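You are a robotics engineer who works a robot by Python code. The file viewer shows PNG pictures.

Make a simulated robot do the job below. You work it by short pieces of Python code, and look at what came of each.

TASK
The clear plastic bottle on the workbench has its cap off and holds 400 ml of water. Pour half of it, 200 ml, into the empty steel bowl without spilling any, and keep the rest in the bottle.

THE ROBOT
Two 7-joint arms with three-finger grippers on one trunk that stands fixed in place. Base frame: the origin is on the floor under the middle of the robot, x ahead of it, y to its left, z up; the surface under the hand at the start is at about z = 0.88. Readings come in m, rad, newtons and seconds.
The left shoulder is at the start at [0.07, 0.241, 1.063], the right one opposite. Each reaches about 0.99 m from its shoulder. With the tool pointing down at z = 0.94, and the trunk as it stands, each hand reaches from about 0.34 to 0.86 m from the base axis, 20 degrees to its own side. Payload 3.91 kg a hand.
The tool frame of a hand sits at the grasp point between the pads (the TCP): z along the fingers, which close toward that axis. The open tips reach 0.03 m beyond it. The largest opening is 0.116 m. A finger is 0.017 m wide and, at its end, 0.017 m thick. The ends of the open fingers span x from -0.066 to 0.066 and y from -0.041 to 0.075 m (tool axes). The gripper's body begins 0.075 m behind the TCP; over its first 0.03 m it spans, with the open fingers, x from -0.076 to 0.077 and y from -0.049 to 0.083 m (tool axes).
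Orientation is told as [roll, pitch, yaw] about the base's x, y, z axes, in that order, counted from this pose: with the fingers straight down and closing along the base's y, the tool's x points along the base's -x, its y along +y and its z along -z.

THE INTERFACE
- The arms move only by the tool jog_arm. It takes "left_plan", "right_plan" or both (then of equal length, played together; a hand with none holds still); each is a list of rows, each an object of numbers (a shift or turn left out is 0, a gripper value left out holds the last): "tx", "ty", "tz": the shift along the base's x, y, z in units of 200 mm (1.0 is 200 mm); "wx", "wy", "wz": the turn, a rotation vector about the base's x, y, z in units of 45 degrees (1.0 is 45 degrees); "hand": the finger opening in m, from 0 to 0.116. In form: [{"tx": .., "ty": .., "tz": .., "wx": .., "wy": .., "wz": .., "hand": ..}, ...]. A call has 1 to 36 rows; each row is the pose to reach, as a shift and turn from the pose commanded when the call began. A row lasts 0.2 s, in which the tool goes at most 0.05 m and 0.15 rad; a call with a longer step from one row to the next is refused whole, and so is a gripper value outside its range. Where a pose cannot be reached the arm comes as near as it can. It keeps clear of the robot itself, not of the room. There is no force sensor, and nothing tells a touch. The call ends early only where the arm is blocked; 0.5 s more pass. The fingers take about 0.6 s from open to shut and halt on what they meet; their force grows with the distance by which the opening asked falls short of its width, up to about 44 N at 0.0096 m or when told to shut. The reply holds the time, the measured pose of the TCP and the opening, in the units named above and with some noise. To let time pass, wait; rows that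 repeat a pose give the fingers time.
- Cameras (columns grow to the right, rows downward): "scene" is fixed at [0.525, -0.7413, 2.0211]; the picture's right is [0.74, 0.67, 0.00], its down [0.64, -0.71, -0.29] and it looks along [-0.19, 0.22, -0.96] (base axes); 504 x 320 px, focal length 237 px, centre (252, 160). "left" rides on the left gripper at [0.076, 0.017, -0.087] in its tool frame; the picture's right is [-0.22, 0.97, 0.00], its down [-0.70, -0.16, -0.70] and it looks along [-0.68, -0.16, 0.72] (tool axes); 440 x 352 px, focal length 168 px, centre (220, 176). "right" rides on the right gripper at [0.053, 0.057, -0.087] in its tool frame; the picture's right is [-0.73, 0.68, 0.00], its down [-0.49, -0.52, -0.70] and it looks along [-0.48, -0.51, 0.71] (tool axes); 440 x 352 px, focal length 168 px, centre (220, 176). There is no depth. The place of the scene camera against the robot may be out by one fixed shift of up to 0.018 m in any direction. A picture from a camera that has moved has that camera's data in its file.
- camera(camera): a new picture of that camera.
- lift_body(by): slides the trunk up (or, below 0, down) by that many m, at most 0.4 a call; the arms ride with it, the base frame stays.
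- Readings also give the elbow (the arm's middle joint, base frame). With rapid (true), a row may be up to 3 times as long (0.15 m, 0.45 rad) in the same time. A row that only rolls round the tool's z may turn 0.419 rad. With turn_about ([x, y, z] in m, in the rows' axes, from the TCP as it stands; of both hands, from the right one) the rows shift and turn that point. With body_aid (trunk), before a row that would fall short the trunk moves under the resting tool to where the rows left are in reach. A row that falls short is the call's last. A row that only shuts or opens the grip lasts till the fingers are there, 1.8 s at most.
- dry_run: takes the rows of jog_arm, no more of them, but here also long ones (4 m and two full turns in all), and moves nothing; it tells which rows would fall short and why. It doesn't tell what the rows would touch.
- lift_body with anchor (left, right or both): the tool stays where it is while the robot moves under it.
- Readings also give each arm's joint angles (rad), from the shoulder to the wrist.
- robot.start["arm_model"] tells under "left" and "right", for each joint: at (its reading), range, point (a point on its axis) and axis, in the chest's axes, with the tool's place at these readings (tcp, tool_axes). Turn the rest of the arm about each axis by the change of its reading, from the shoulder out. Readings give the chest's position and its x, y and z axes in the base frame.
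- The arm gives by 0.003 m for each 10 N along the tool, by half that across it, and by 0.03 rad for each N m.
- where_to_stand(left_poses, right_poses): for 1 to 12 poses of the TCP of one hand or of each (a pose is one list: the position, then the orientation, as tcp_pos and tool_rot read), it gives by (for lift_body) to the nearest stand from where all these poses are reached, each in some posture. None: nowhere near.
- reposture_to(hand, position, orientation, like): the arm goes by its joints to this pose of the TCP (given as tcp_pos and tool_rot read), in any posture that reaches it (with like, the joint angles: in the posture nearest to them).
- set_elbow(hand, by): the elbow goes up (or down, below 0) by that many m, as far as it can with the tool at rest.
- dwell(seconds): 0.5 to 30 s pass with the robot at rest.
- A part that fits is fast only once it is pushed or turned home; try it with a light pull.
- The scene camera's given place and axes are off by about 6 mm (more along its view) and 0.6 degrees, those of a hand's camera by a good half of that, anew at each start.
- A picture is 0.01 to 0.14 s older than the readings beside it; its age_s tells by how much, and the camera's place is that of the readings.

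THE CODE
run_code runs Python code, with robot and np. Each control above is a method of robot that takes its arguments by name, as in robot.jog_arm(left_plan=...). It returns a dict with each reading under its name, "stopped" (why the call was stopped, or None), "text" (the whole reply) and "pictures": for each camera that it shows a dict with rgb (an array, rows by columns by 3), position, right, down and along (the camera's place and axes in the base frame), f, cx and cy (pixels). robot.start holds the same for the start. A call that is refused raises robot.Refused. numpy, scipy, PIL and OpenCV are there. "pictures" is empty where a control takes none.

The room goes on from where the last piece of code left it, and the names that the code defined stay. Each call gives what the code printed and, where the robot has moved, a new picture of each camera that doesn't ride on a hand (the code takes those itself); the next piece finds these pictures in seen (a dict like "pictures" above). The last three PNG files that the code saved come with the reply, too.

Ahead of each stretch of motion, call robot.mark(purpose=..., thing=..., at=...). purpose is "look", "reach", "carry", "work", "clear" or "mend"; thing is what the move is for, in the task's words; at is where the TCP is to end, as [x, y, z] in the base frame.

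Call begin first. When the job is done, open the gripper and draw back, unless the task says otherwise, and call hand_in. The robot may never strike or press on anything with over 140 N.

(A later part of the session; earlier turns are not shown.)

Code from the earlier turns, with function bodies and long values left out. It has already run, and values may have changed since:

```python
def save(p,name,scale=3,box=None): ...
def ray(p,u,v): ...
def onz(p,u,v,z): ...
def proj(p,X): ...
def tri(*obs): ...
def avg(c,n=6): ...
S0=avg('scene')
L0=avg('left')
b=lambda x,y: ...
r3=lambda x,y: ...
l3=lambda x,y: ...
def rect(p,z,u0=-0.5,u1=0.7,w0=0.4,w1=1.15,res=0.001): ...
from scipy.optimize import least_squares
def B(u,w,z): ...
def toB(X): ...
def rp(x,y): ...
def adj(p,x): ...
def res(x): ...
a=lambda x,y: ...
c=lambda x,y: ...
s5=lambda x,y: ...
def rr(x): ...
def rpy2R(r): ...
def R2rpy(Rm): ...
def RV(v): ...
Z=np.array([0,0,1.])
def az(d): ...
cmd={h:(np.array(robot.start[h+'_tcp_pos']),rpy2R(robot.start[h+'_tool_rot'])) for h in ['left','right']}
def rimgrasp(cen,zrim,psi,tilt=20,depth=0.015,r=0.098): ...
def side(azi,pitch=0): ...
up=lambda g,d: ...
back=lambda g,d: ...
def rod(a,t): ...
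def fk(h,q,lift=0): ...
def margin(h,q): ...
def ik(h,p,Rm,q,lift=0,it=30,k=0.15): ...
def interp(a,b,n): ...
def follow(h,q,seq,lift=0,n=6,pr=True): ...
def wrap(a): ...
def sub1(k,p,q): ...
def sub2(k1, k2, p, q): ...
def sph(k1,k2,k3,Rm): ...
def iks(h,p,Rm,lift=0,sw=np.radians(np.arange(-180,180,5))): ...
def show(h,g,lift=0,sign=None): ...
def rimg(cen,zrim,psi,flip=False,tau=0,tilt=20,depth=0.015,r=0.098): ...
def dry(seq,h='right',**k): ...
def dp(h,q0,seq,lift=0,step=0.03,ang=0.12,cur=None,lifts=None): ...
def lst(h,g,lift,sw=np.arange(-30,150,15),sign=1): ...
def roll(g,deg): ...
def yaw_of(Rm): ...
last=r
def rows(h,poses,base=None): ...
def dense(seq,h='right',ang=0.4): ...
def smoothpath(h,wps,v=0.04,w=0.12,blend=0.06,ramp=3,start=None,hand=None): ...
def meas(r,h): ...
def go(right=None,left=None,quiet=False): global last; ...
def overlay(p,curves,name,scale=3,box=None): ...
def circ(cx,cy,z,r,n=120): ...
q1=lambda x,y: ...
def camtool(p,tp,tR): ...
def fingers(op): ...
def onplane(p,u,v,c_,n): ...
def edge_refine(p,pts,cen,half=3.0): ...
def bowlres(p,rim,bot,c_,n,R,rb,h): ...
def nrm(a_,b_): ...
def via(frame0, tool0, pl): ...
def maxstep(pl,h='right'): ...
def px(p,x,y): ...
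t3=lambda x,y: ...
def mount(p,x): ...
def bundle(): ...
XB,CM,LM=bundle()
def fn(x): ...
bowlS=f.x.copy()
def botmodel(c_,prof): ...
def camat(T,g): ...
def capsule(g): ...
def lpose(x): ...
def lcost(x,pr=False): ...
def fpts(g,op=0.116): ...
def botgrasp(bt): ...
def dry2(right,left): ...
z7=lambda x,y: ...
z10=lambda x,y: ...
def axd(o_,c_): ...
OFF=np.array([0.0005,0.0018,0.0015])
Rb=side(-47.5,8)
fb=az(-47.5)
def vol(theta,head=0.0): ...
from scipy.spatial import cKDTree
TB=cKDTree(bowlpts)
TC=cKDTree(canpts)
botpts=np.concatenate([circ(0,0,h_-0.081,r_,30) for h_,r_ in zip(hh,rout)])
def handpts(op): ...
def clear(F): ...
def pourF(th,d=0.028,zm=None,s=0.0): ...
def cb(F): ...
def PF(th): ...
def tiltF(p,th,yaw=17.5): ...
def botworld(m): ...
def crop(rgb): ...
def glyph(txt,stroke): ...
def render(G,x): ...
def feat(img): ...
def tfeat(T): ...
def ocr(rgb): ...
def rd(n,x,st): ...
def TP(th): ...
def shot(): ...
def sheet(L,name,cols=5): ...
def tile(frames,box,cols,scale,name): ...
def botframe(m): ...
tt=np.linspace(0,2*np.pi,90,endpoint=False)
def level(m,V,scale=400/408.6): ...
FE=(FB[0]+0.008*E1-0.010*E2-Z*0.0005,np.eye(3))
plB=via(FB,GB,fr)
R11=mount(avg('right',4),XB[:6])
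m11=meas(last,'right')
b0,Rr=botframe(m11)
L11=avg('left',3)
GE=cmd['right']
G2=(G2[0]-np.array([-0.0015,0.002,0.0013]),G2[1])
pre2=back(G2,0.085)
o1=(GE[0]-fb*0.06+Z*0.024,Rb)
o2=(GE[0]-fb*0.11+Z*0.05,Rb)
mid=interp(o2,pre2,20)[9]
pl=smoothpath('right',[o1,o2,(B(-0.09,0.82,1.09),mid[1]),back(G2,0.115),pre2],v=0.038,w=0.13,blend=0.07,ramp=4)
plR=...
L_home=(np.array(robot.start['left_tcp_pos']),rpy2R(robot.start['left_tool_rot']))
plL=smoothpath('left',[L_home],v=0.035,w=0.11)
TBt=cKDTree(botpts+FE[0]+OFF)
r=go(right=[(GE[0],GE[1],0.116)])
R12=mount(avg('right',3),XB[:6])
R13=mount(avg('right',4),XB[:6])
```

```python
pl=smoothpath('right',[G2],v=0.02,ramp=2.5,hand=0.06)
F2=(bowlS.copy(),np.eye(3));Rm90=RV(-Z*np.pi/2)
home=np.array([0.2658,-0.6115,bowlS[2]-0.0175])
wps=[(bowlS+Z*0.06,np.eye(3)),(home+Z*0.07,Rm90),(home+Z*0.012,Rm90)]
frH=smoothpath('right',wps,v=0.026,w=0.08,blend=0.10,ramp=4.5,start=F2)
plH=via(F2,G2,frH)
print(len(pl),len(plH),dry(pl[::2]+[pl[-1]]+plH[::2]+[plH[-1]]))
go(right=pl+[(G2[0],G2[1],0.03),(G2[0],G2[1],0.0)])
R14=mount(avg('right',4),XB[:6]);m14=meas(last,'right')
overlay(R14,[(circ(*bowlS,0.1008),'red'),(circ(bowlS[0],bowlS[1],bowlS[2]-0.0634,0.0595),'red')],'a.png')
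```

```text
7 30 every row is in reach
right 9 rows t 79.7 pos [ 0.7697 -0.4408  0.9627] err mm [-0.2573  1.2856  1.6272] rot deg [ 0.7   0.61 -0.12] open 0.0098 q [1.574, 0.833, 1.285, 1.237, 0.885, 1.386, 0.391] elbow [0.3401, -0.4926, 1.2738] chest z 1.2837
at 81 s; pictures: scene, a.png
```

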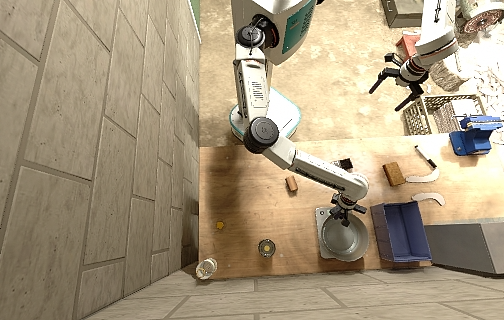

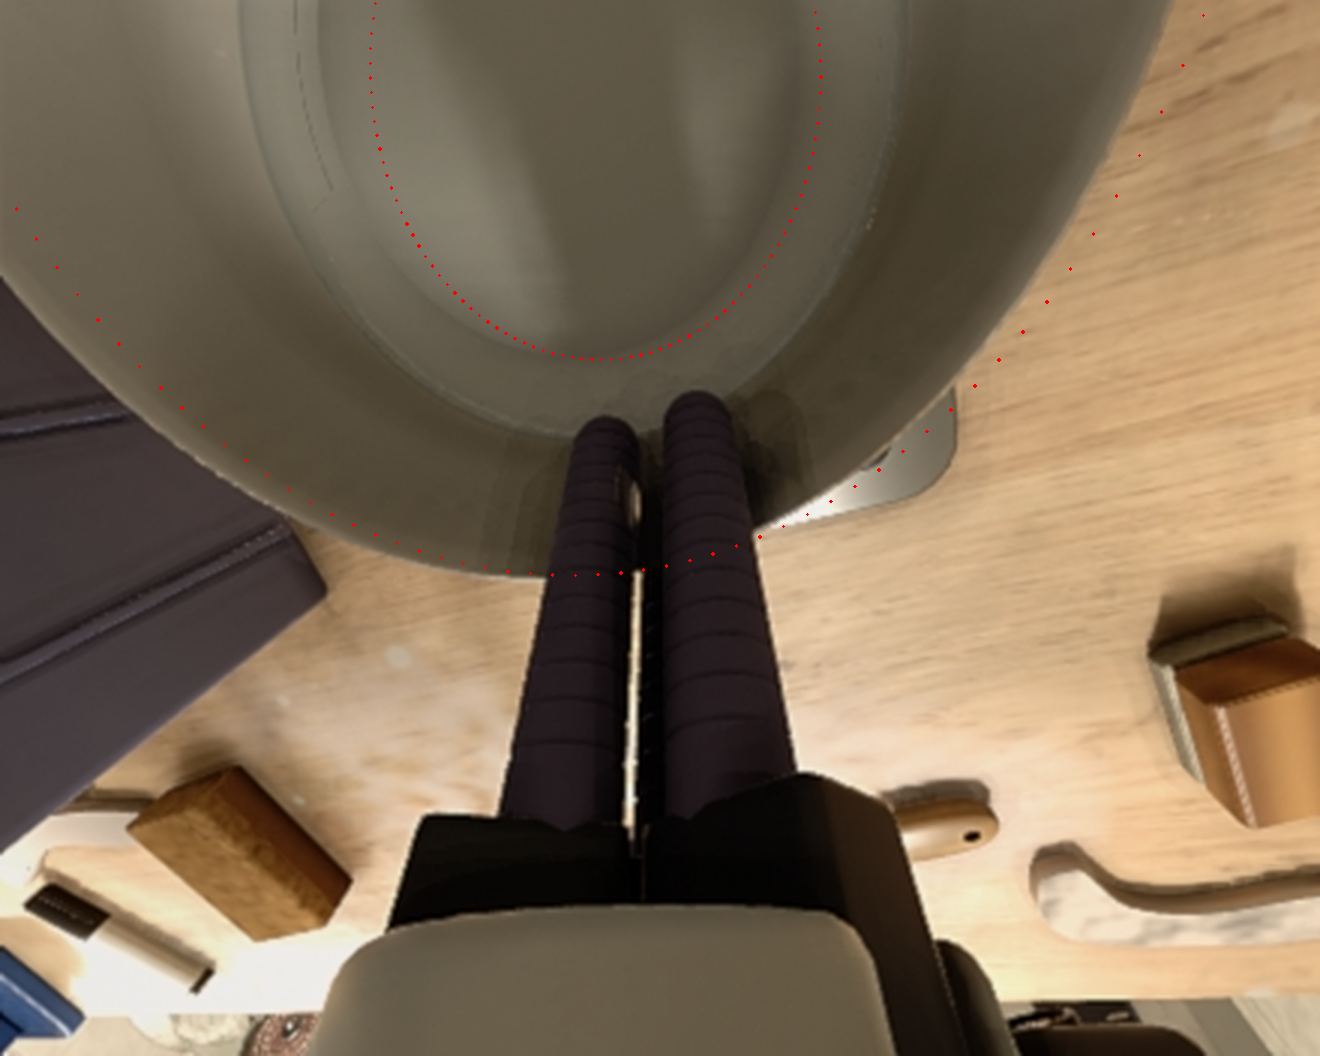

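```python
rim14=[(x/3,y/3) for x,y in [(3,280),(100,385),(200,462),(330,532),(450,570),(535,577),(780,518),(900,428),(1000,320),(1100,165),(1172,5)]]
wat14=[(x/3,y/3) for x,y in [(240,5),(248,120),(300,260),(400,378),(520,432),(770,365),(850,255),(895,130),(908,5)]]
def fn(x):
    n=nrm(x[3],x[4]);c_=x[:3]
    return [np.linalg.norm(onplane(R14,*q,c_,n)-c_)-0.1008 for q in rim14]+[np.linalg.norm(onplane(R14,*q,c_-n*0.0495,Z)-(c_-n*0.0495))-x[5] for q in wat14]+[x[3]*0.01,x[4]*0.01]
f=least_squares(fn,np.r_[bowlS,0,0,0.075]);print(f.x,np.degrees(f.x[3:5]),toB(f.x[:3]),np.std(f.fun))
c14=np.r_[f.x[:2],bowlS[2]]
F2=(c14,np.eye(3))
wps=[(c14+Z*0.06,np.eye(3)),(home+Z*0.07,Rm90),(home+Z*0.014,Rm90)]
frH=smoothpath('right',wps,v=0.026,w=0.08,blend=0.10,ramp=4.5,start=F2)
plH=via(F2,G2,frH);print(len(plH),maxstep(plH),dry(plH))
print([ (toB(F[0])).round(3).tolist() for F in frH[::3]])
```

```text
[ 0.8374 -0.5078  0.9701 -0.0023 -0.1225  0.0806] [-0.1302 -7.0192] [0.2331 0.9512 0.9701] 0.0008987105686108913
30 (np.float64(0.0225), 0.069) every row is in reach
[[0.233, 0.951, 0.973], [0.226, 0.946, 1.024], [0.164, 0.903, 1.03], [0.101, 0.86, 1.029], [0.038, 0.816, 1.028], [-0.025, 0.772, 1.027], [-0.088, 0.729, 1.026], [-0.151, 0.685, 1.025], [-0.215, 0.641, 1.024], [-0.244, 0.62, 0.98]]
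at 81 s; pictures: scene
```

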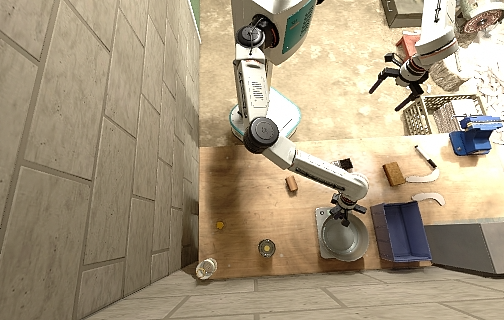

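```python
S5=avg('scene',6);L14=mount(avg('left',6),XB[6:12])
f=least_squares(lambda x:[np.linalg.norm(onplane(R14,*q,x[:3],nrm(x[3],x[4]))-x[:3])-0.1008 for q in rim14],np.r_[bowlS,0,0]);print('rim only',f.x,np.degrees(f.x[3:5]),np.std(f.fun))
f2=least_squares(lambda x:[np.linalg.norm(onplane(R14,*q,x[:3],Z)-x[:3])-0.1008 for q in rim14],bowlS);print('level',f2.x,np.std(f2.fun))
def tcirc(c_,n,r_):
    a_=np.cross(n,[1,0,0]);a_/=np.linalg.norm(a_);b_=np.cross(n,a_);return c_+r_*(np.cos(tt)[:,None]*a_+np.sin(tt)[:,None]*b_)
cur=[(tcirc(f.x[:3],nrm(*f.x[3:5]),0.1008),'red'),(tcirc(f2.x,Z,0.1008),'lime')]
overlay(L14,cur,'a.png',14,(70,140,150,225))
overlay(CM['S']|{'rgb':S5['rgb']},cur,'b.png',14,(305,195,385,272))
tile([L0['rgb'],L14['rgb']],(70,140,150,225),2,9,'c.png')
```

```text
rim only [ 0.8378 -0.5029  0.9754 -0.049   0.008 ] [-2.806   0.4559] 0.0002983722510565975
level [ 0.8408 -0.5039  0.9765] 0.0005440298828179772
at 81 s; pictures: a.png, b.png, c.png
```

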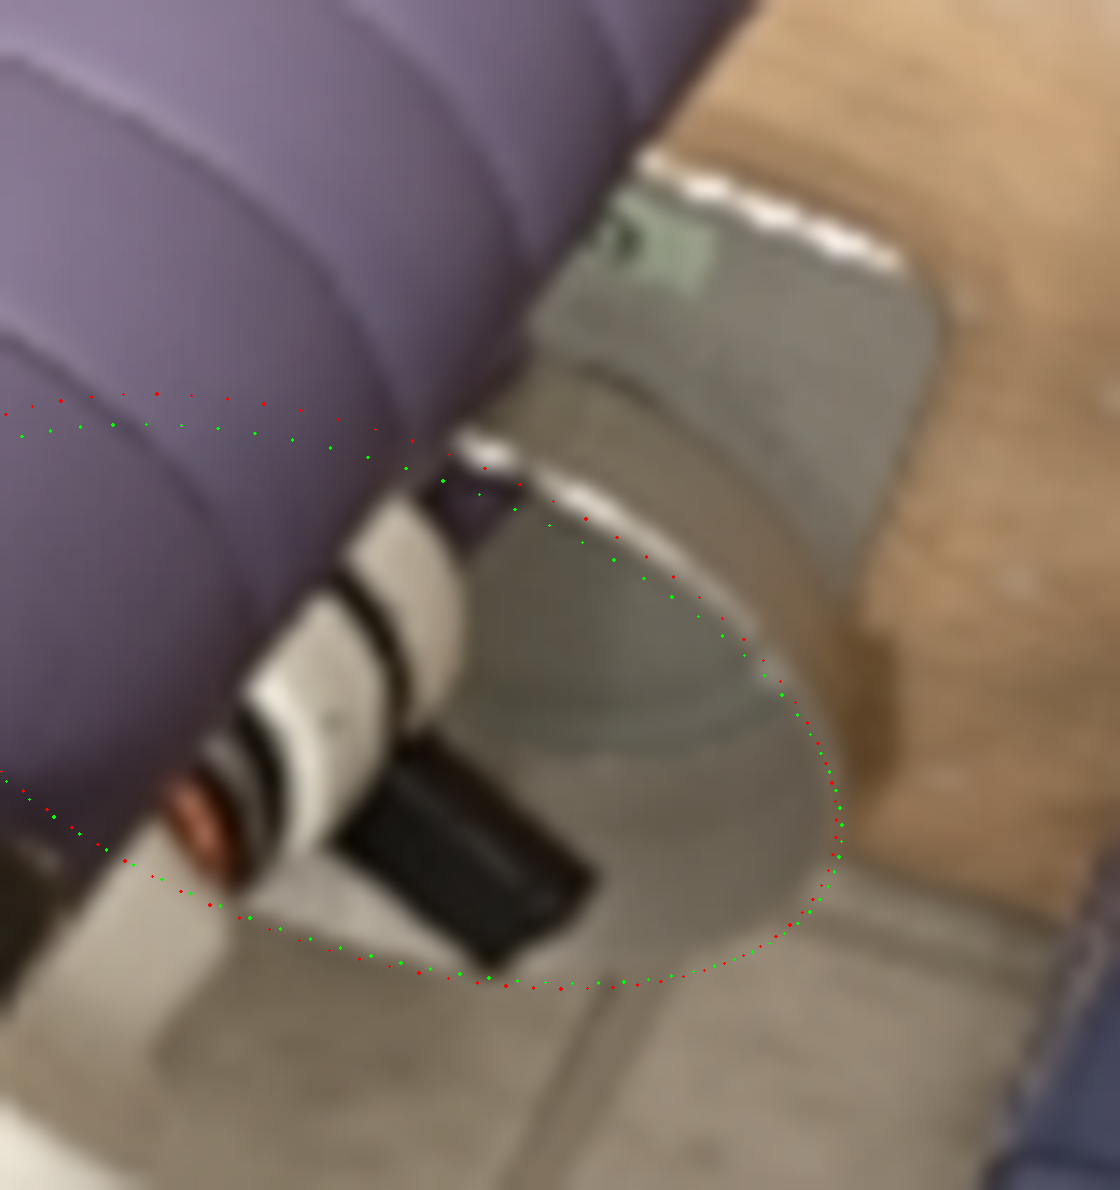

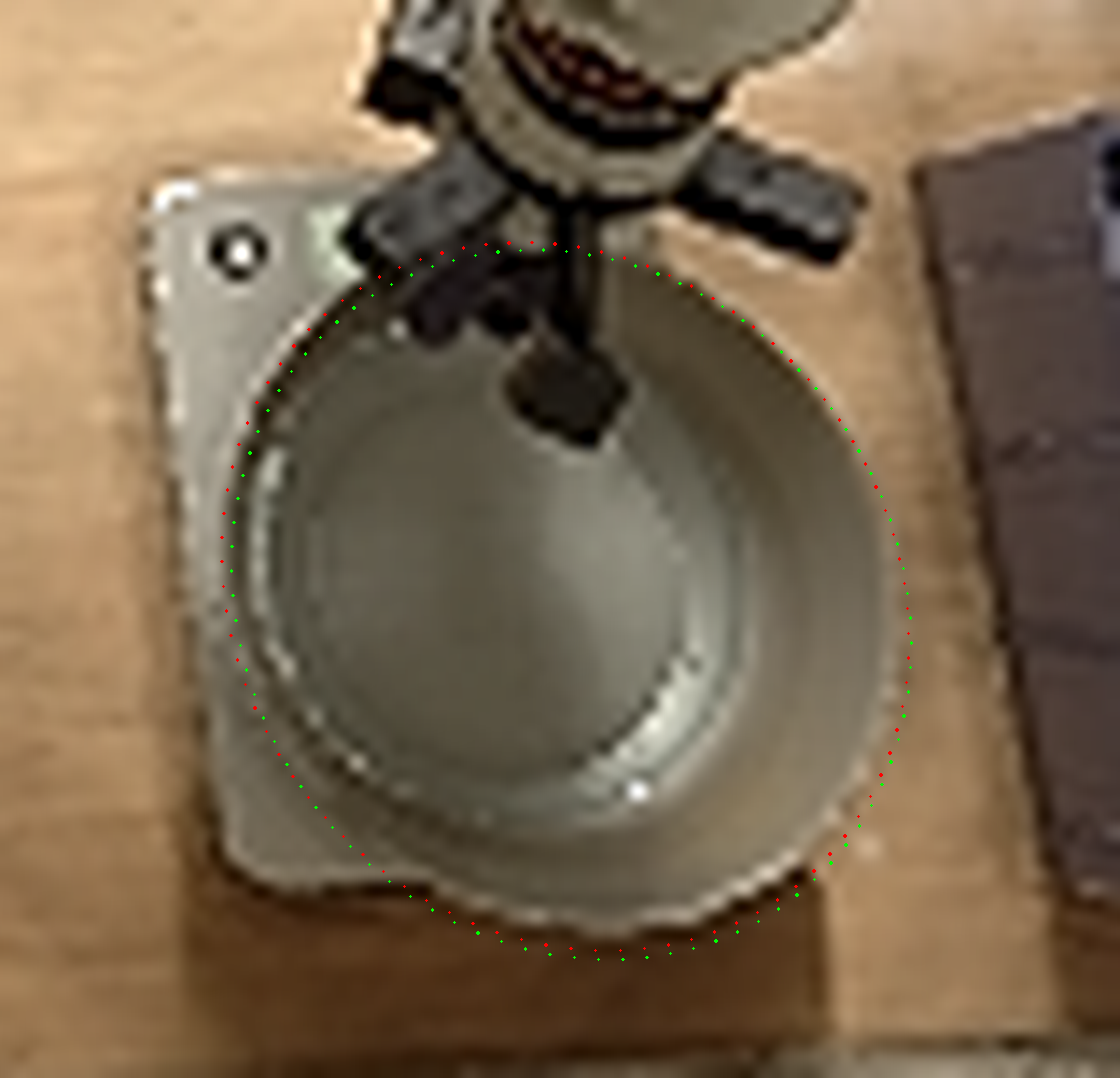

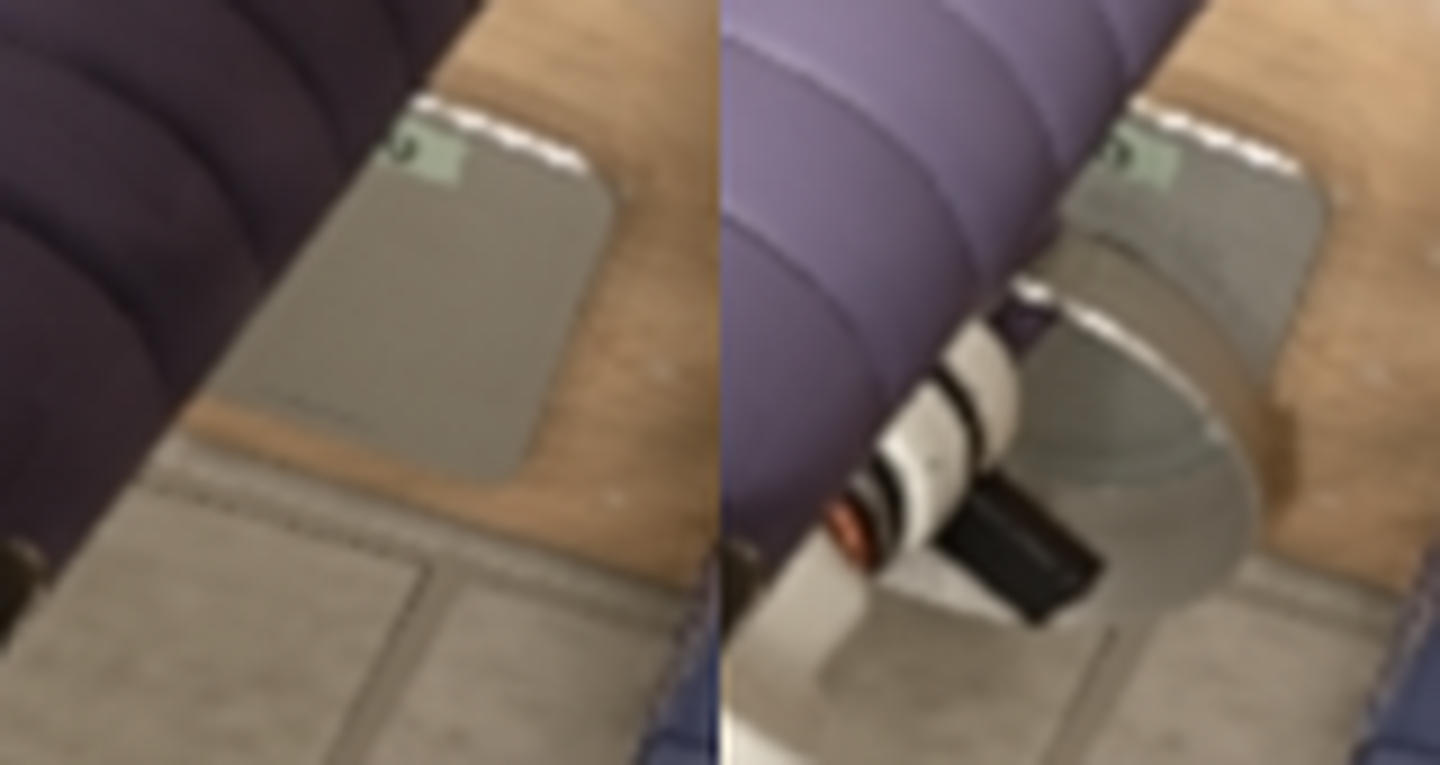

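```python
c14=f.x[:3].copy();n14=nrm(*(f.x[3:5]*0.8));Rt=RV(np.cross(Z,n14))
F2=(c14,Rt)
home=np.array([0.2658,-0.6115,0.9534-0.001])
wps=[(c14+Z*0.055,np.eye(3)),(home+Z*0.07,Rm90),(home+Z*0.007,Rm90)]
frH=smoothpath('right',wps,v=0.026,w=0.08,blend=0.10,ramp=4.5,start=F2)+[(home+Z*d,Rm90,None) for d in (0.004,0.0015,0.0)]
plH=via(F2,G2,frH);d_=dry(plH);print(len(plH),maxstep(plH),d_)
assert d_.startswith('every')
robot.mark(purpose='carry',thing='steel bowl',at=[float(x) for x in plH[-1][0]])
go(right=plH)
R15=mount(avg('right',4),XB[:6])
overlay(R15,[(circ(*home,0.1008),'red')],'a.png')
```

```text
33 (np.float64(0.0232), 0.069) every row is in reach
right 33 rows t 88.5 pos [ 0.3243 -0.5406  0.9433] err mm [-2.4322  2.5541  2.1957] rot deg [ 0.09 -0.01  0.03] open 0.0098 q [1.855, 1.787, 0.972, 2.159, 0.515, 2.089, 1.541] elbow [0.0237, -0.6079, 1.2514] chest z 1.2835
at 88 s; pictures: scene, a.png
```

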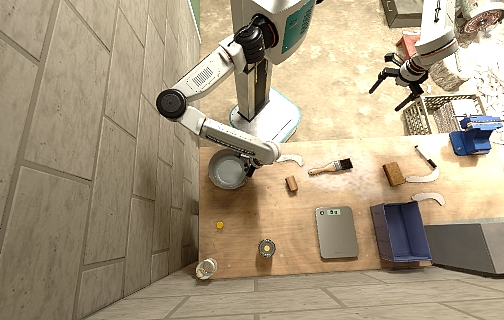

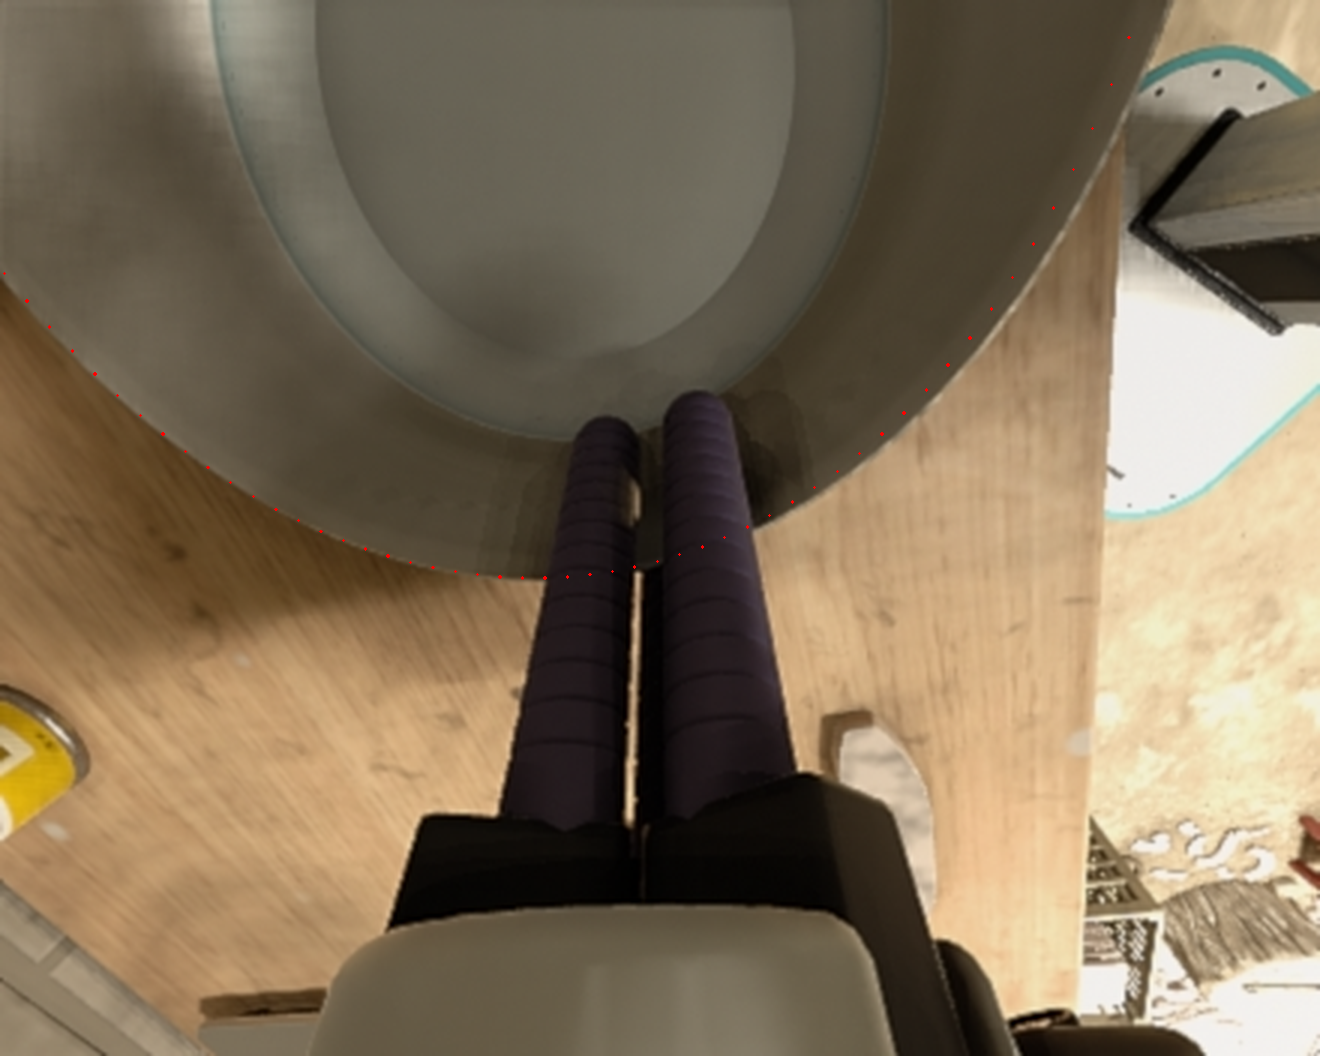

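```python
GH=cmd['right']
endp=(back(GH,0.10)[0]+np.array([0.07,0.0,0.08]),GH[1])
pl=smoothpath('right',[back(GH,0.09),endp],v=0.032,blend=0.06,ramp=3)
pl=[(p,Rm,0.055 if i<5 else 0.116) for i,(p,Rm,_) in enumerate(pl)]
d_=dry(pl);print(len(pl),d_,[round(float(p[0][2]),3) for p in pl]);assert d_.startswith('every')
robot.mark(purpose='clear',thing='steel bowl',at=[float(x) for x in endp[0]])
r=go(right=[(GH[0],GH[1],0.025),(GH[0],GH[1],0.055)])
assert r['right_opening']>0.05
go(right=pl)
R16=mount(avg('right',4),XB[:6]);save(R16,'a.png',3)
S6=avg('scene',6)
tile([S0['rgb'],S6['rgb']],(185,130,445,295),1,5,'b.png')
```

```text
9 every row is in reach [0.946, 0.965, 0.993, 1.022, 1.047, 1.071, 1.095, 1.11, 1.114]
right 2 rows t 89.4 pos [ 0.3249 -0.5419  0.9431] err mm [-1.8322  1.2541  1.9957] rot deg [ 0.44 -0.03 -0.1 ] open 0.0548 q [1.857, 1.791, 0.972, 2.155, 0.52, 2.084, 1.536] elbow [0.026, -0.6072, 1.252] chest z 1.2835
right 9 rows t 91.6 pos [ 0.4247 -0.5178  1.1171] err mm [0.9284 1.3525 2.7606] rot deg [ 0.44 -0.03  0.13] open 0.1158 q [1.976, 1.524, 1.269, 1.993, 0.396, 2.684, 1.134] elbow [0.1181, -0.6066, 1.292] chest z 1.2827
at 92 s; pictures: scene, a.png, b.png
```

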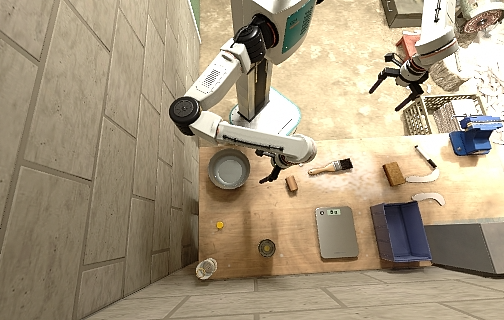

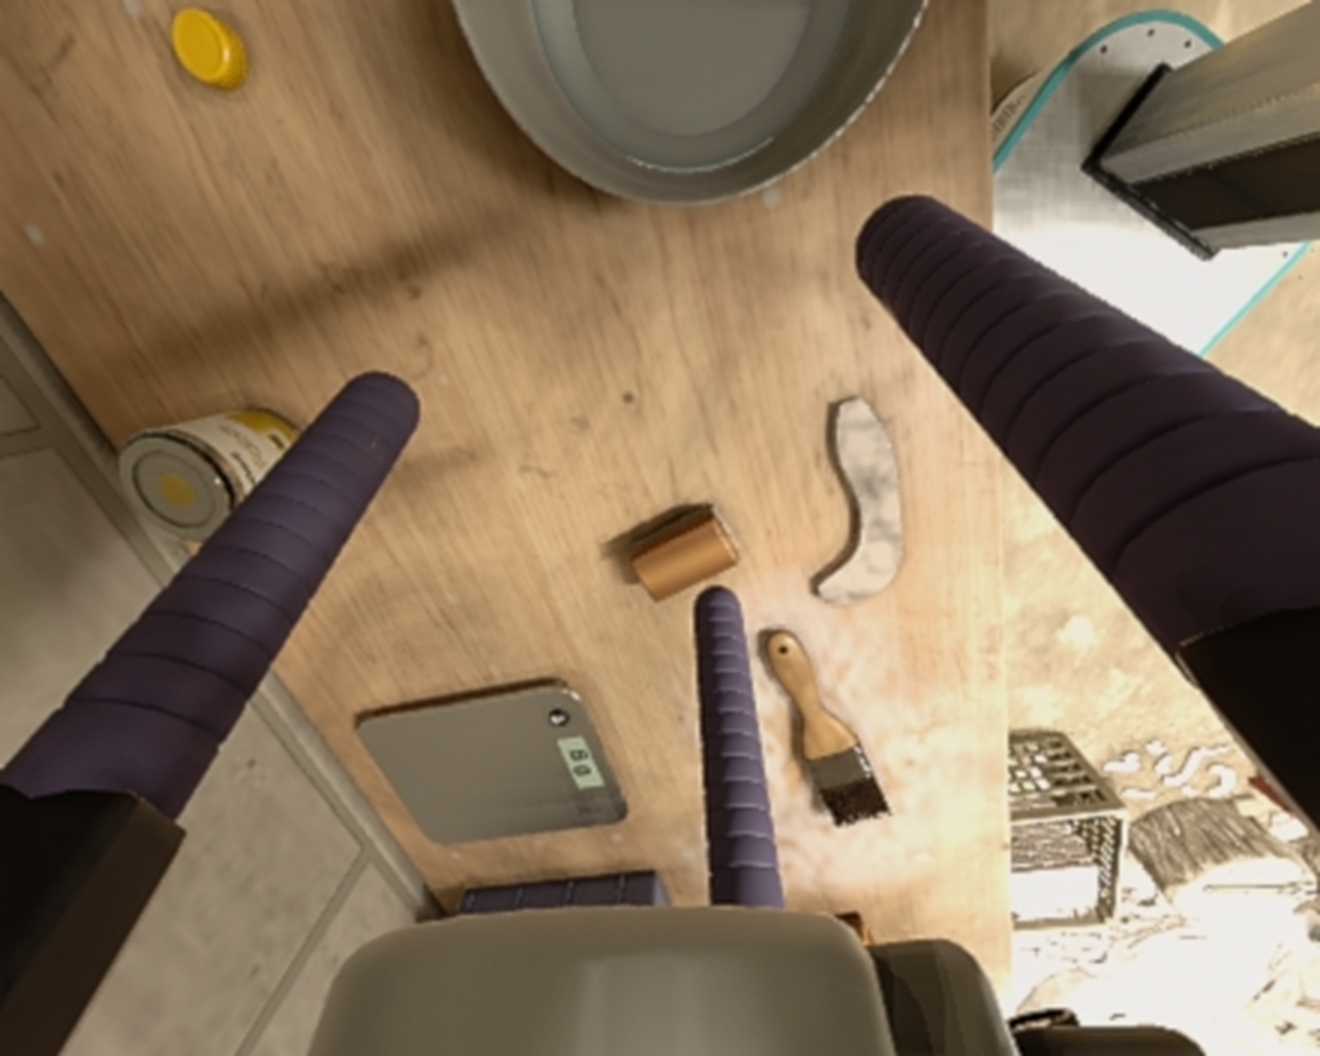

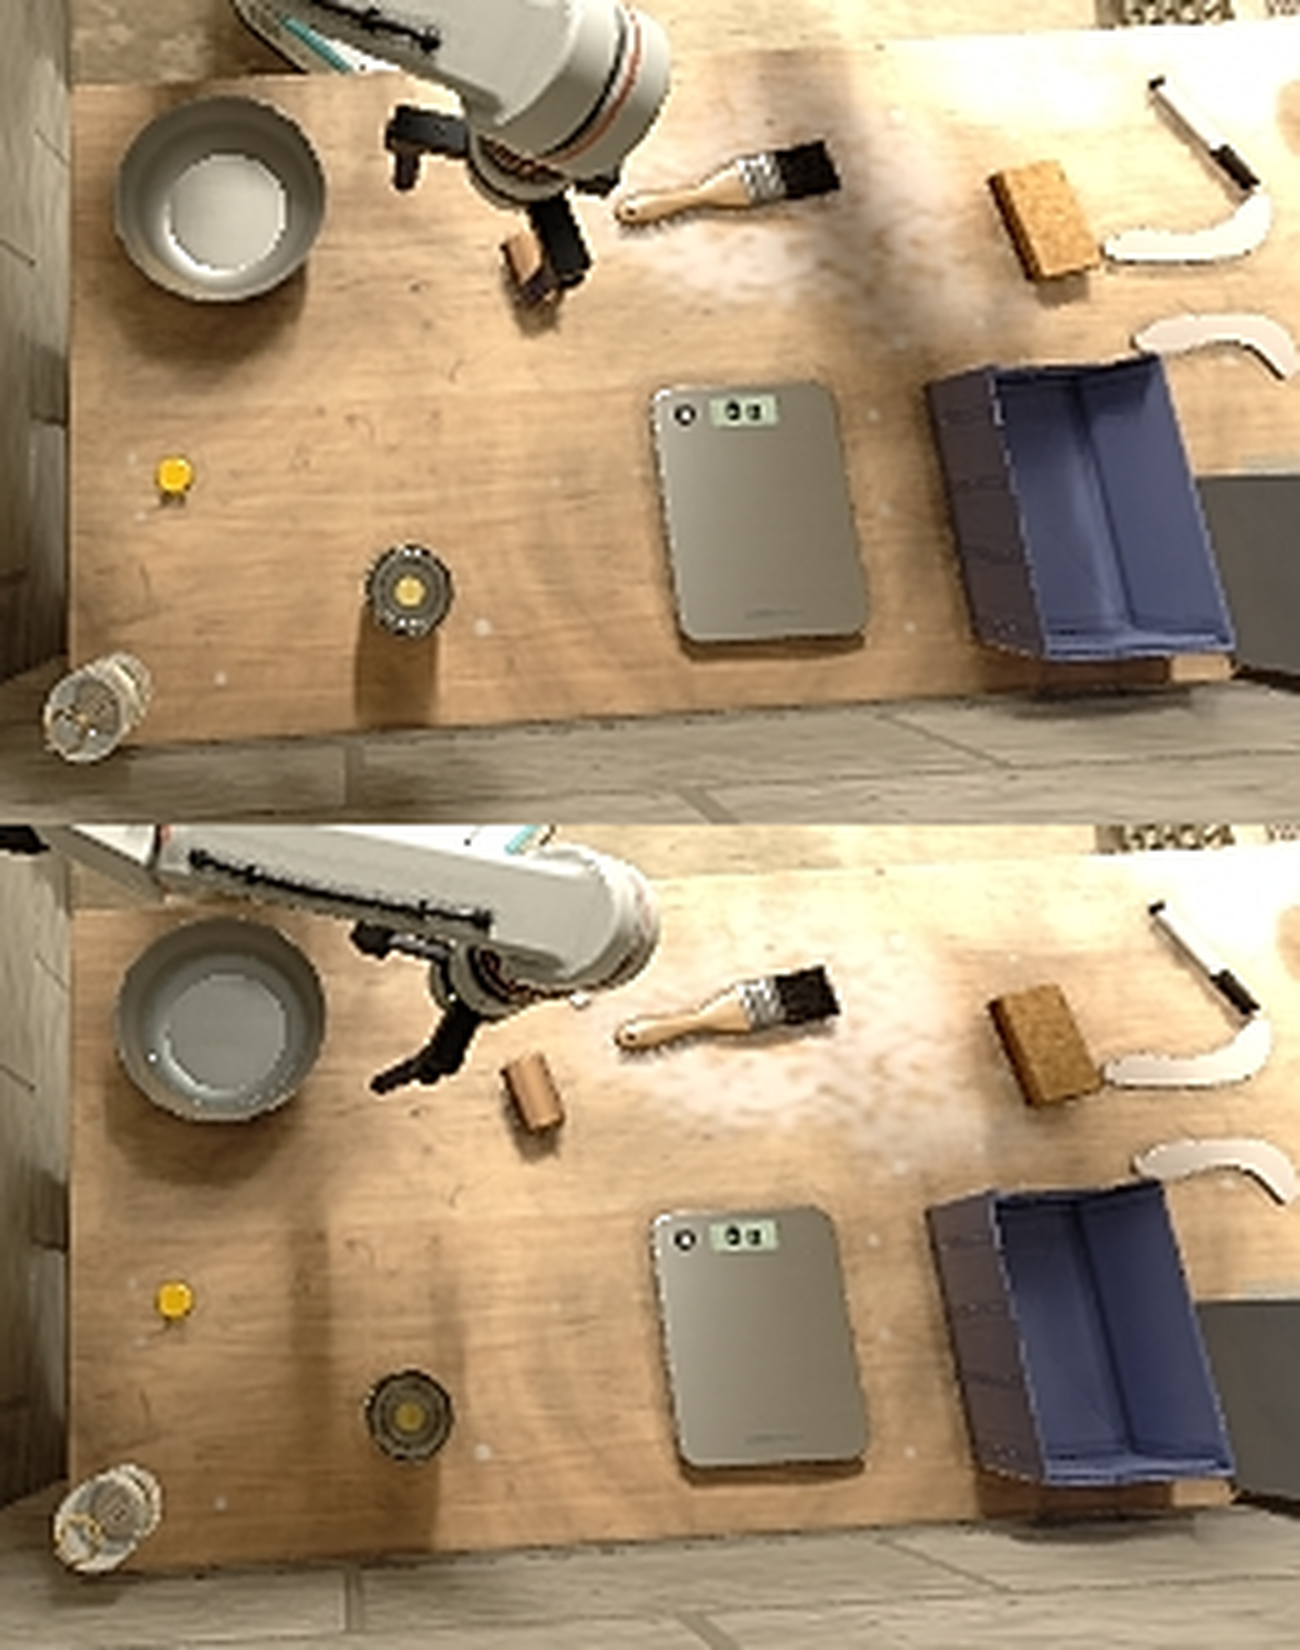

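Request:
hand_in()

```text
Handed in.
```

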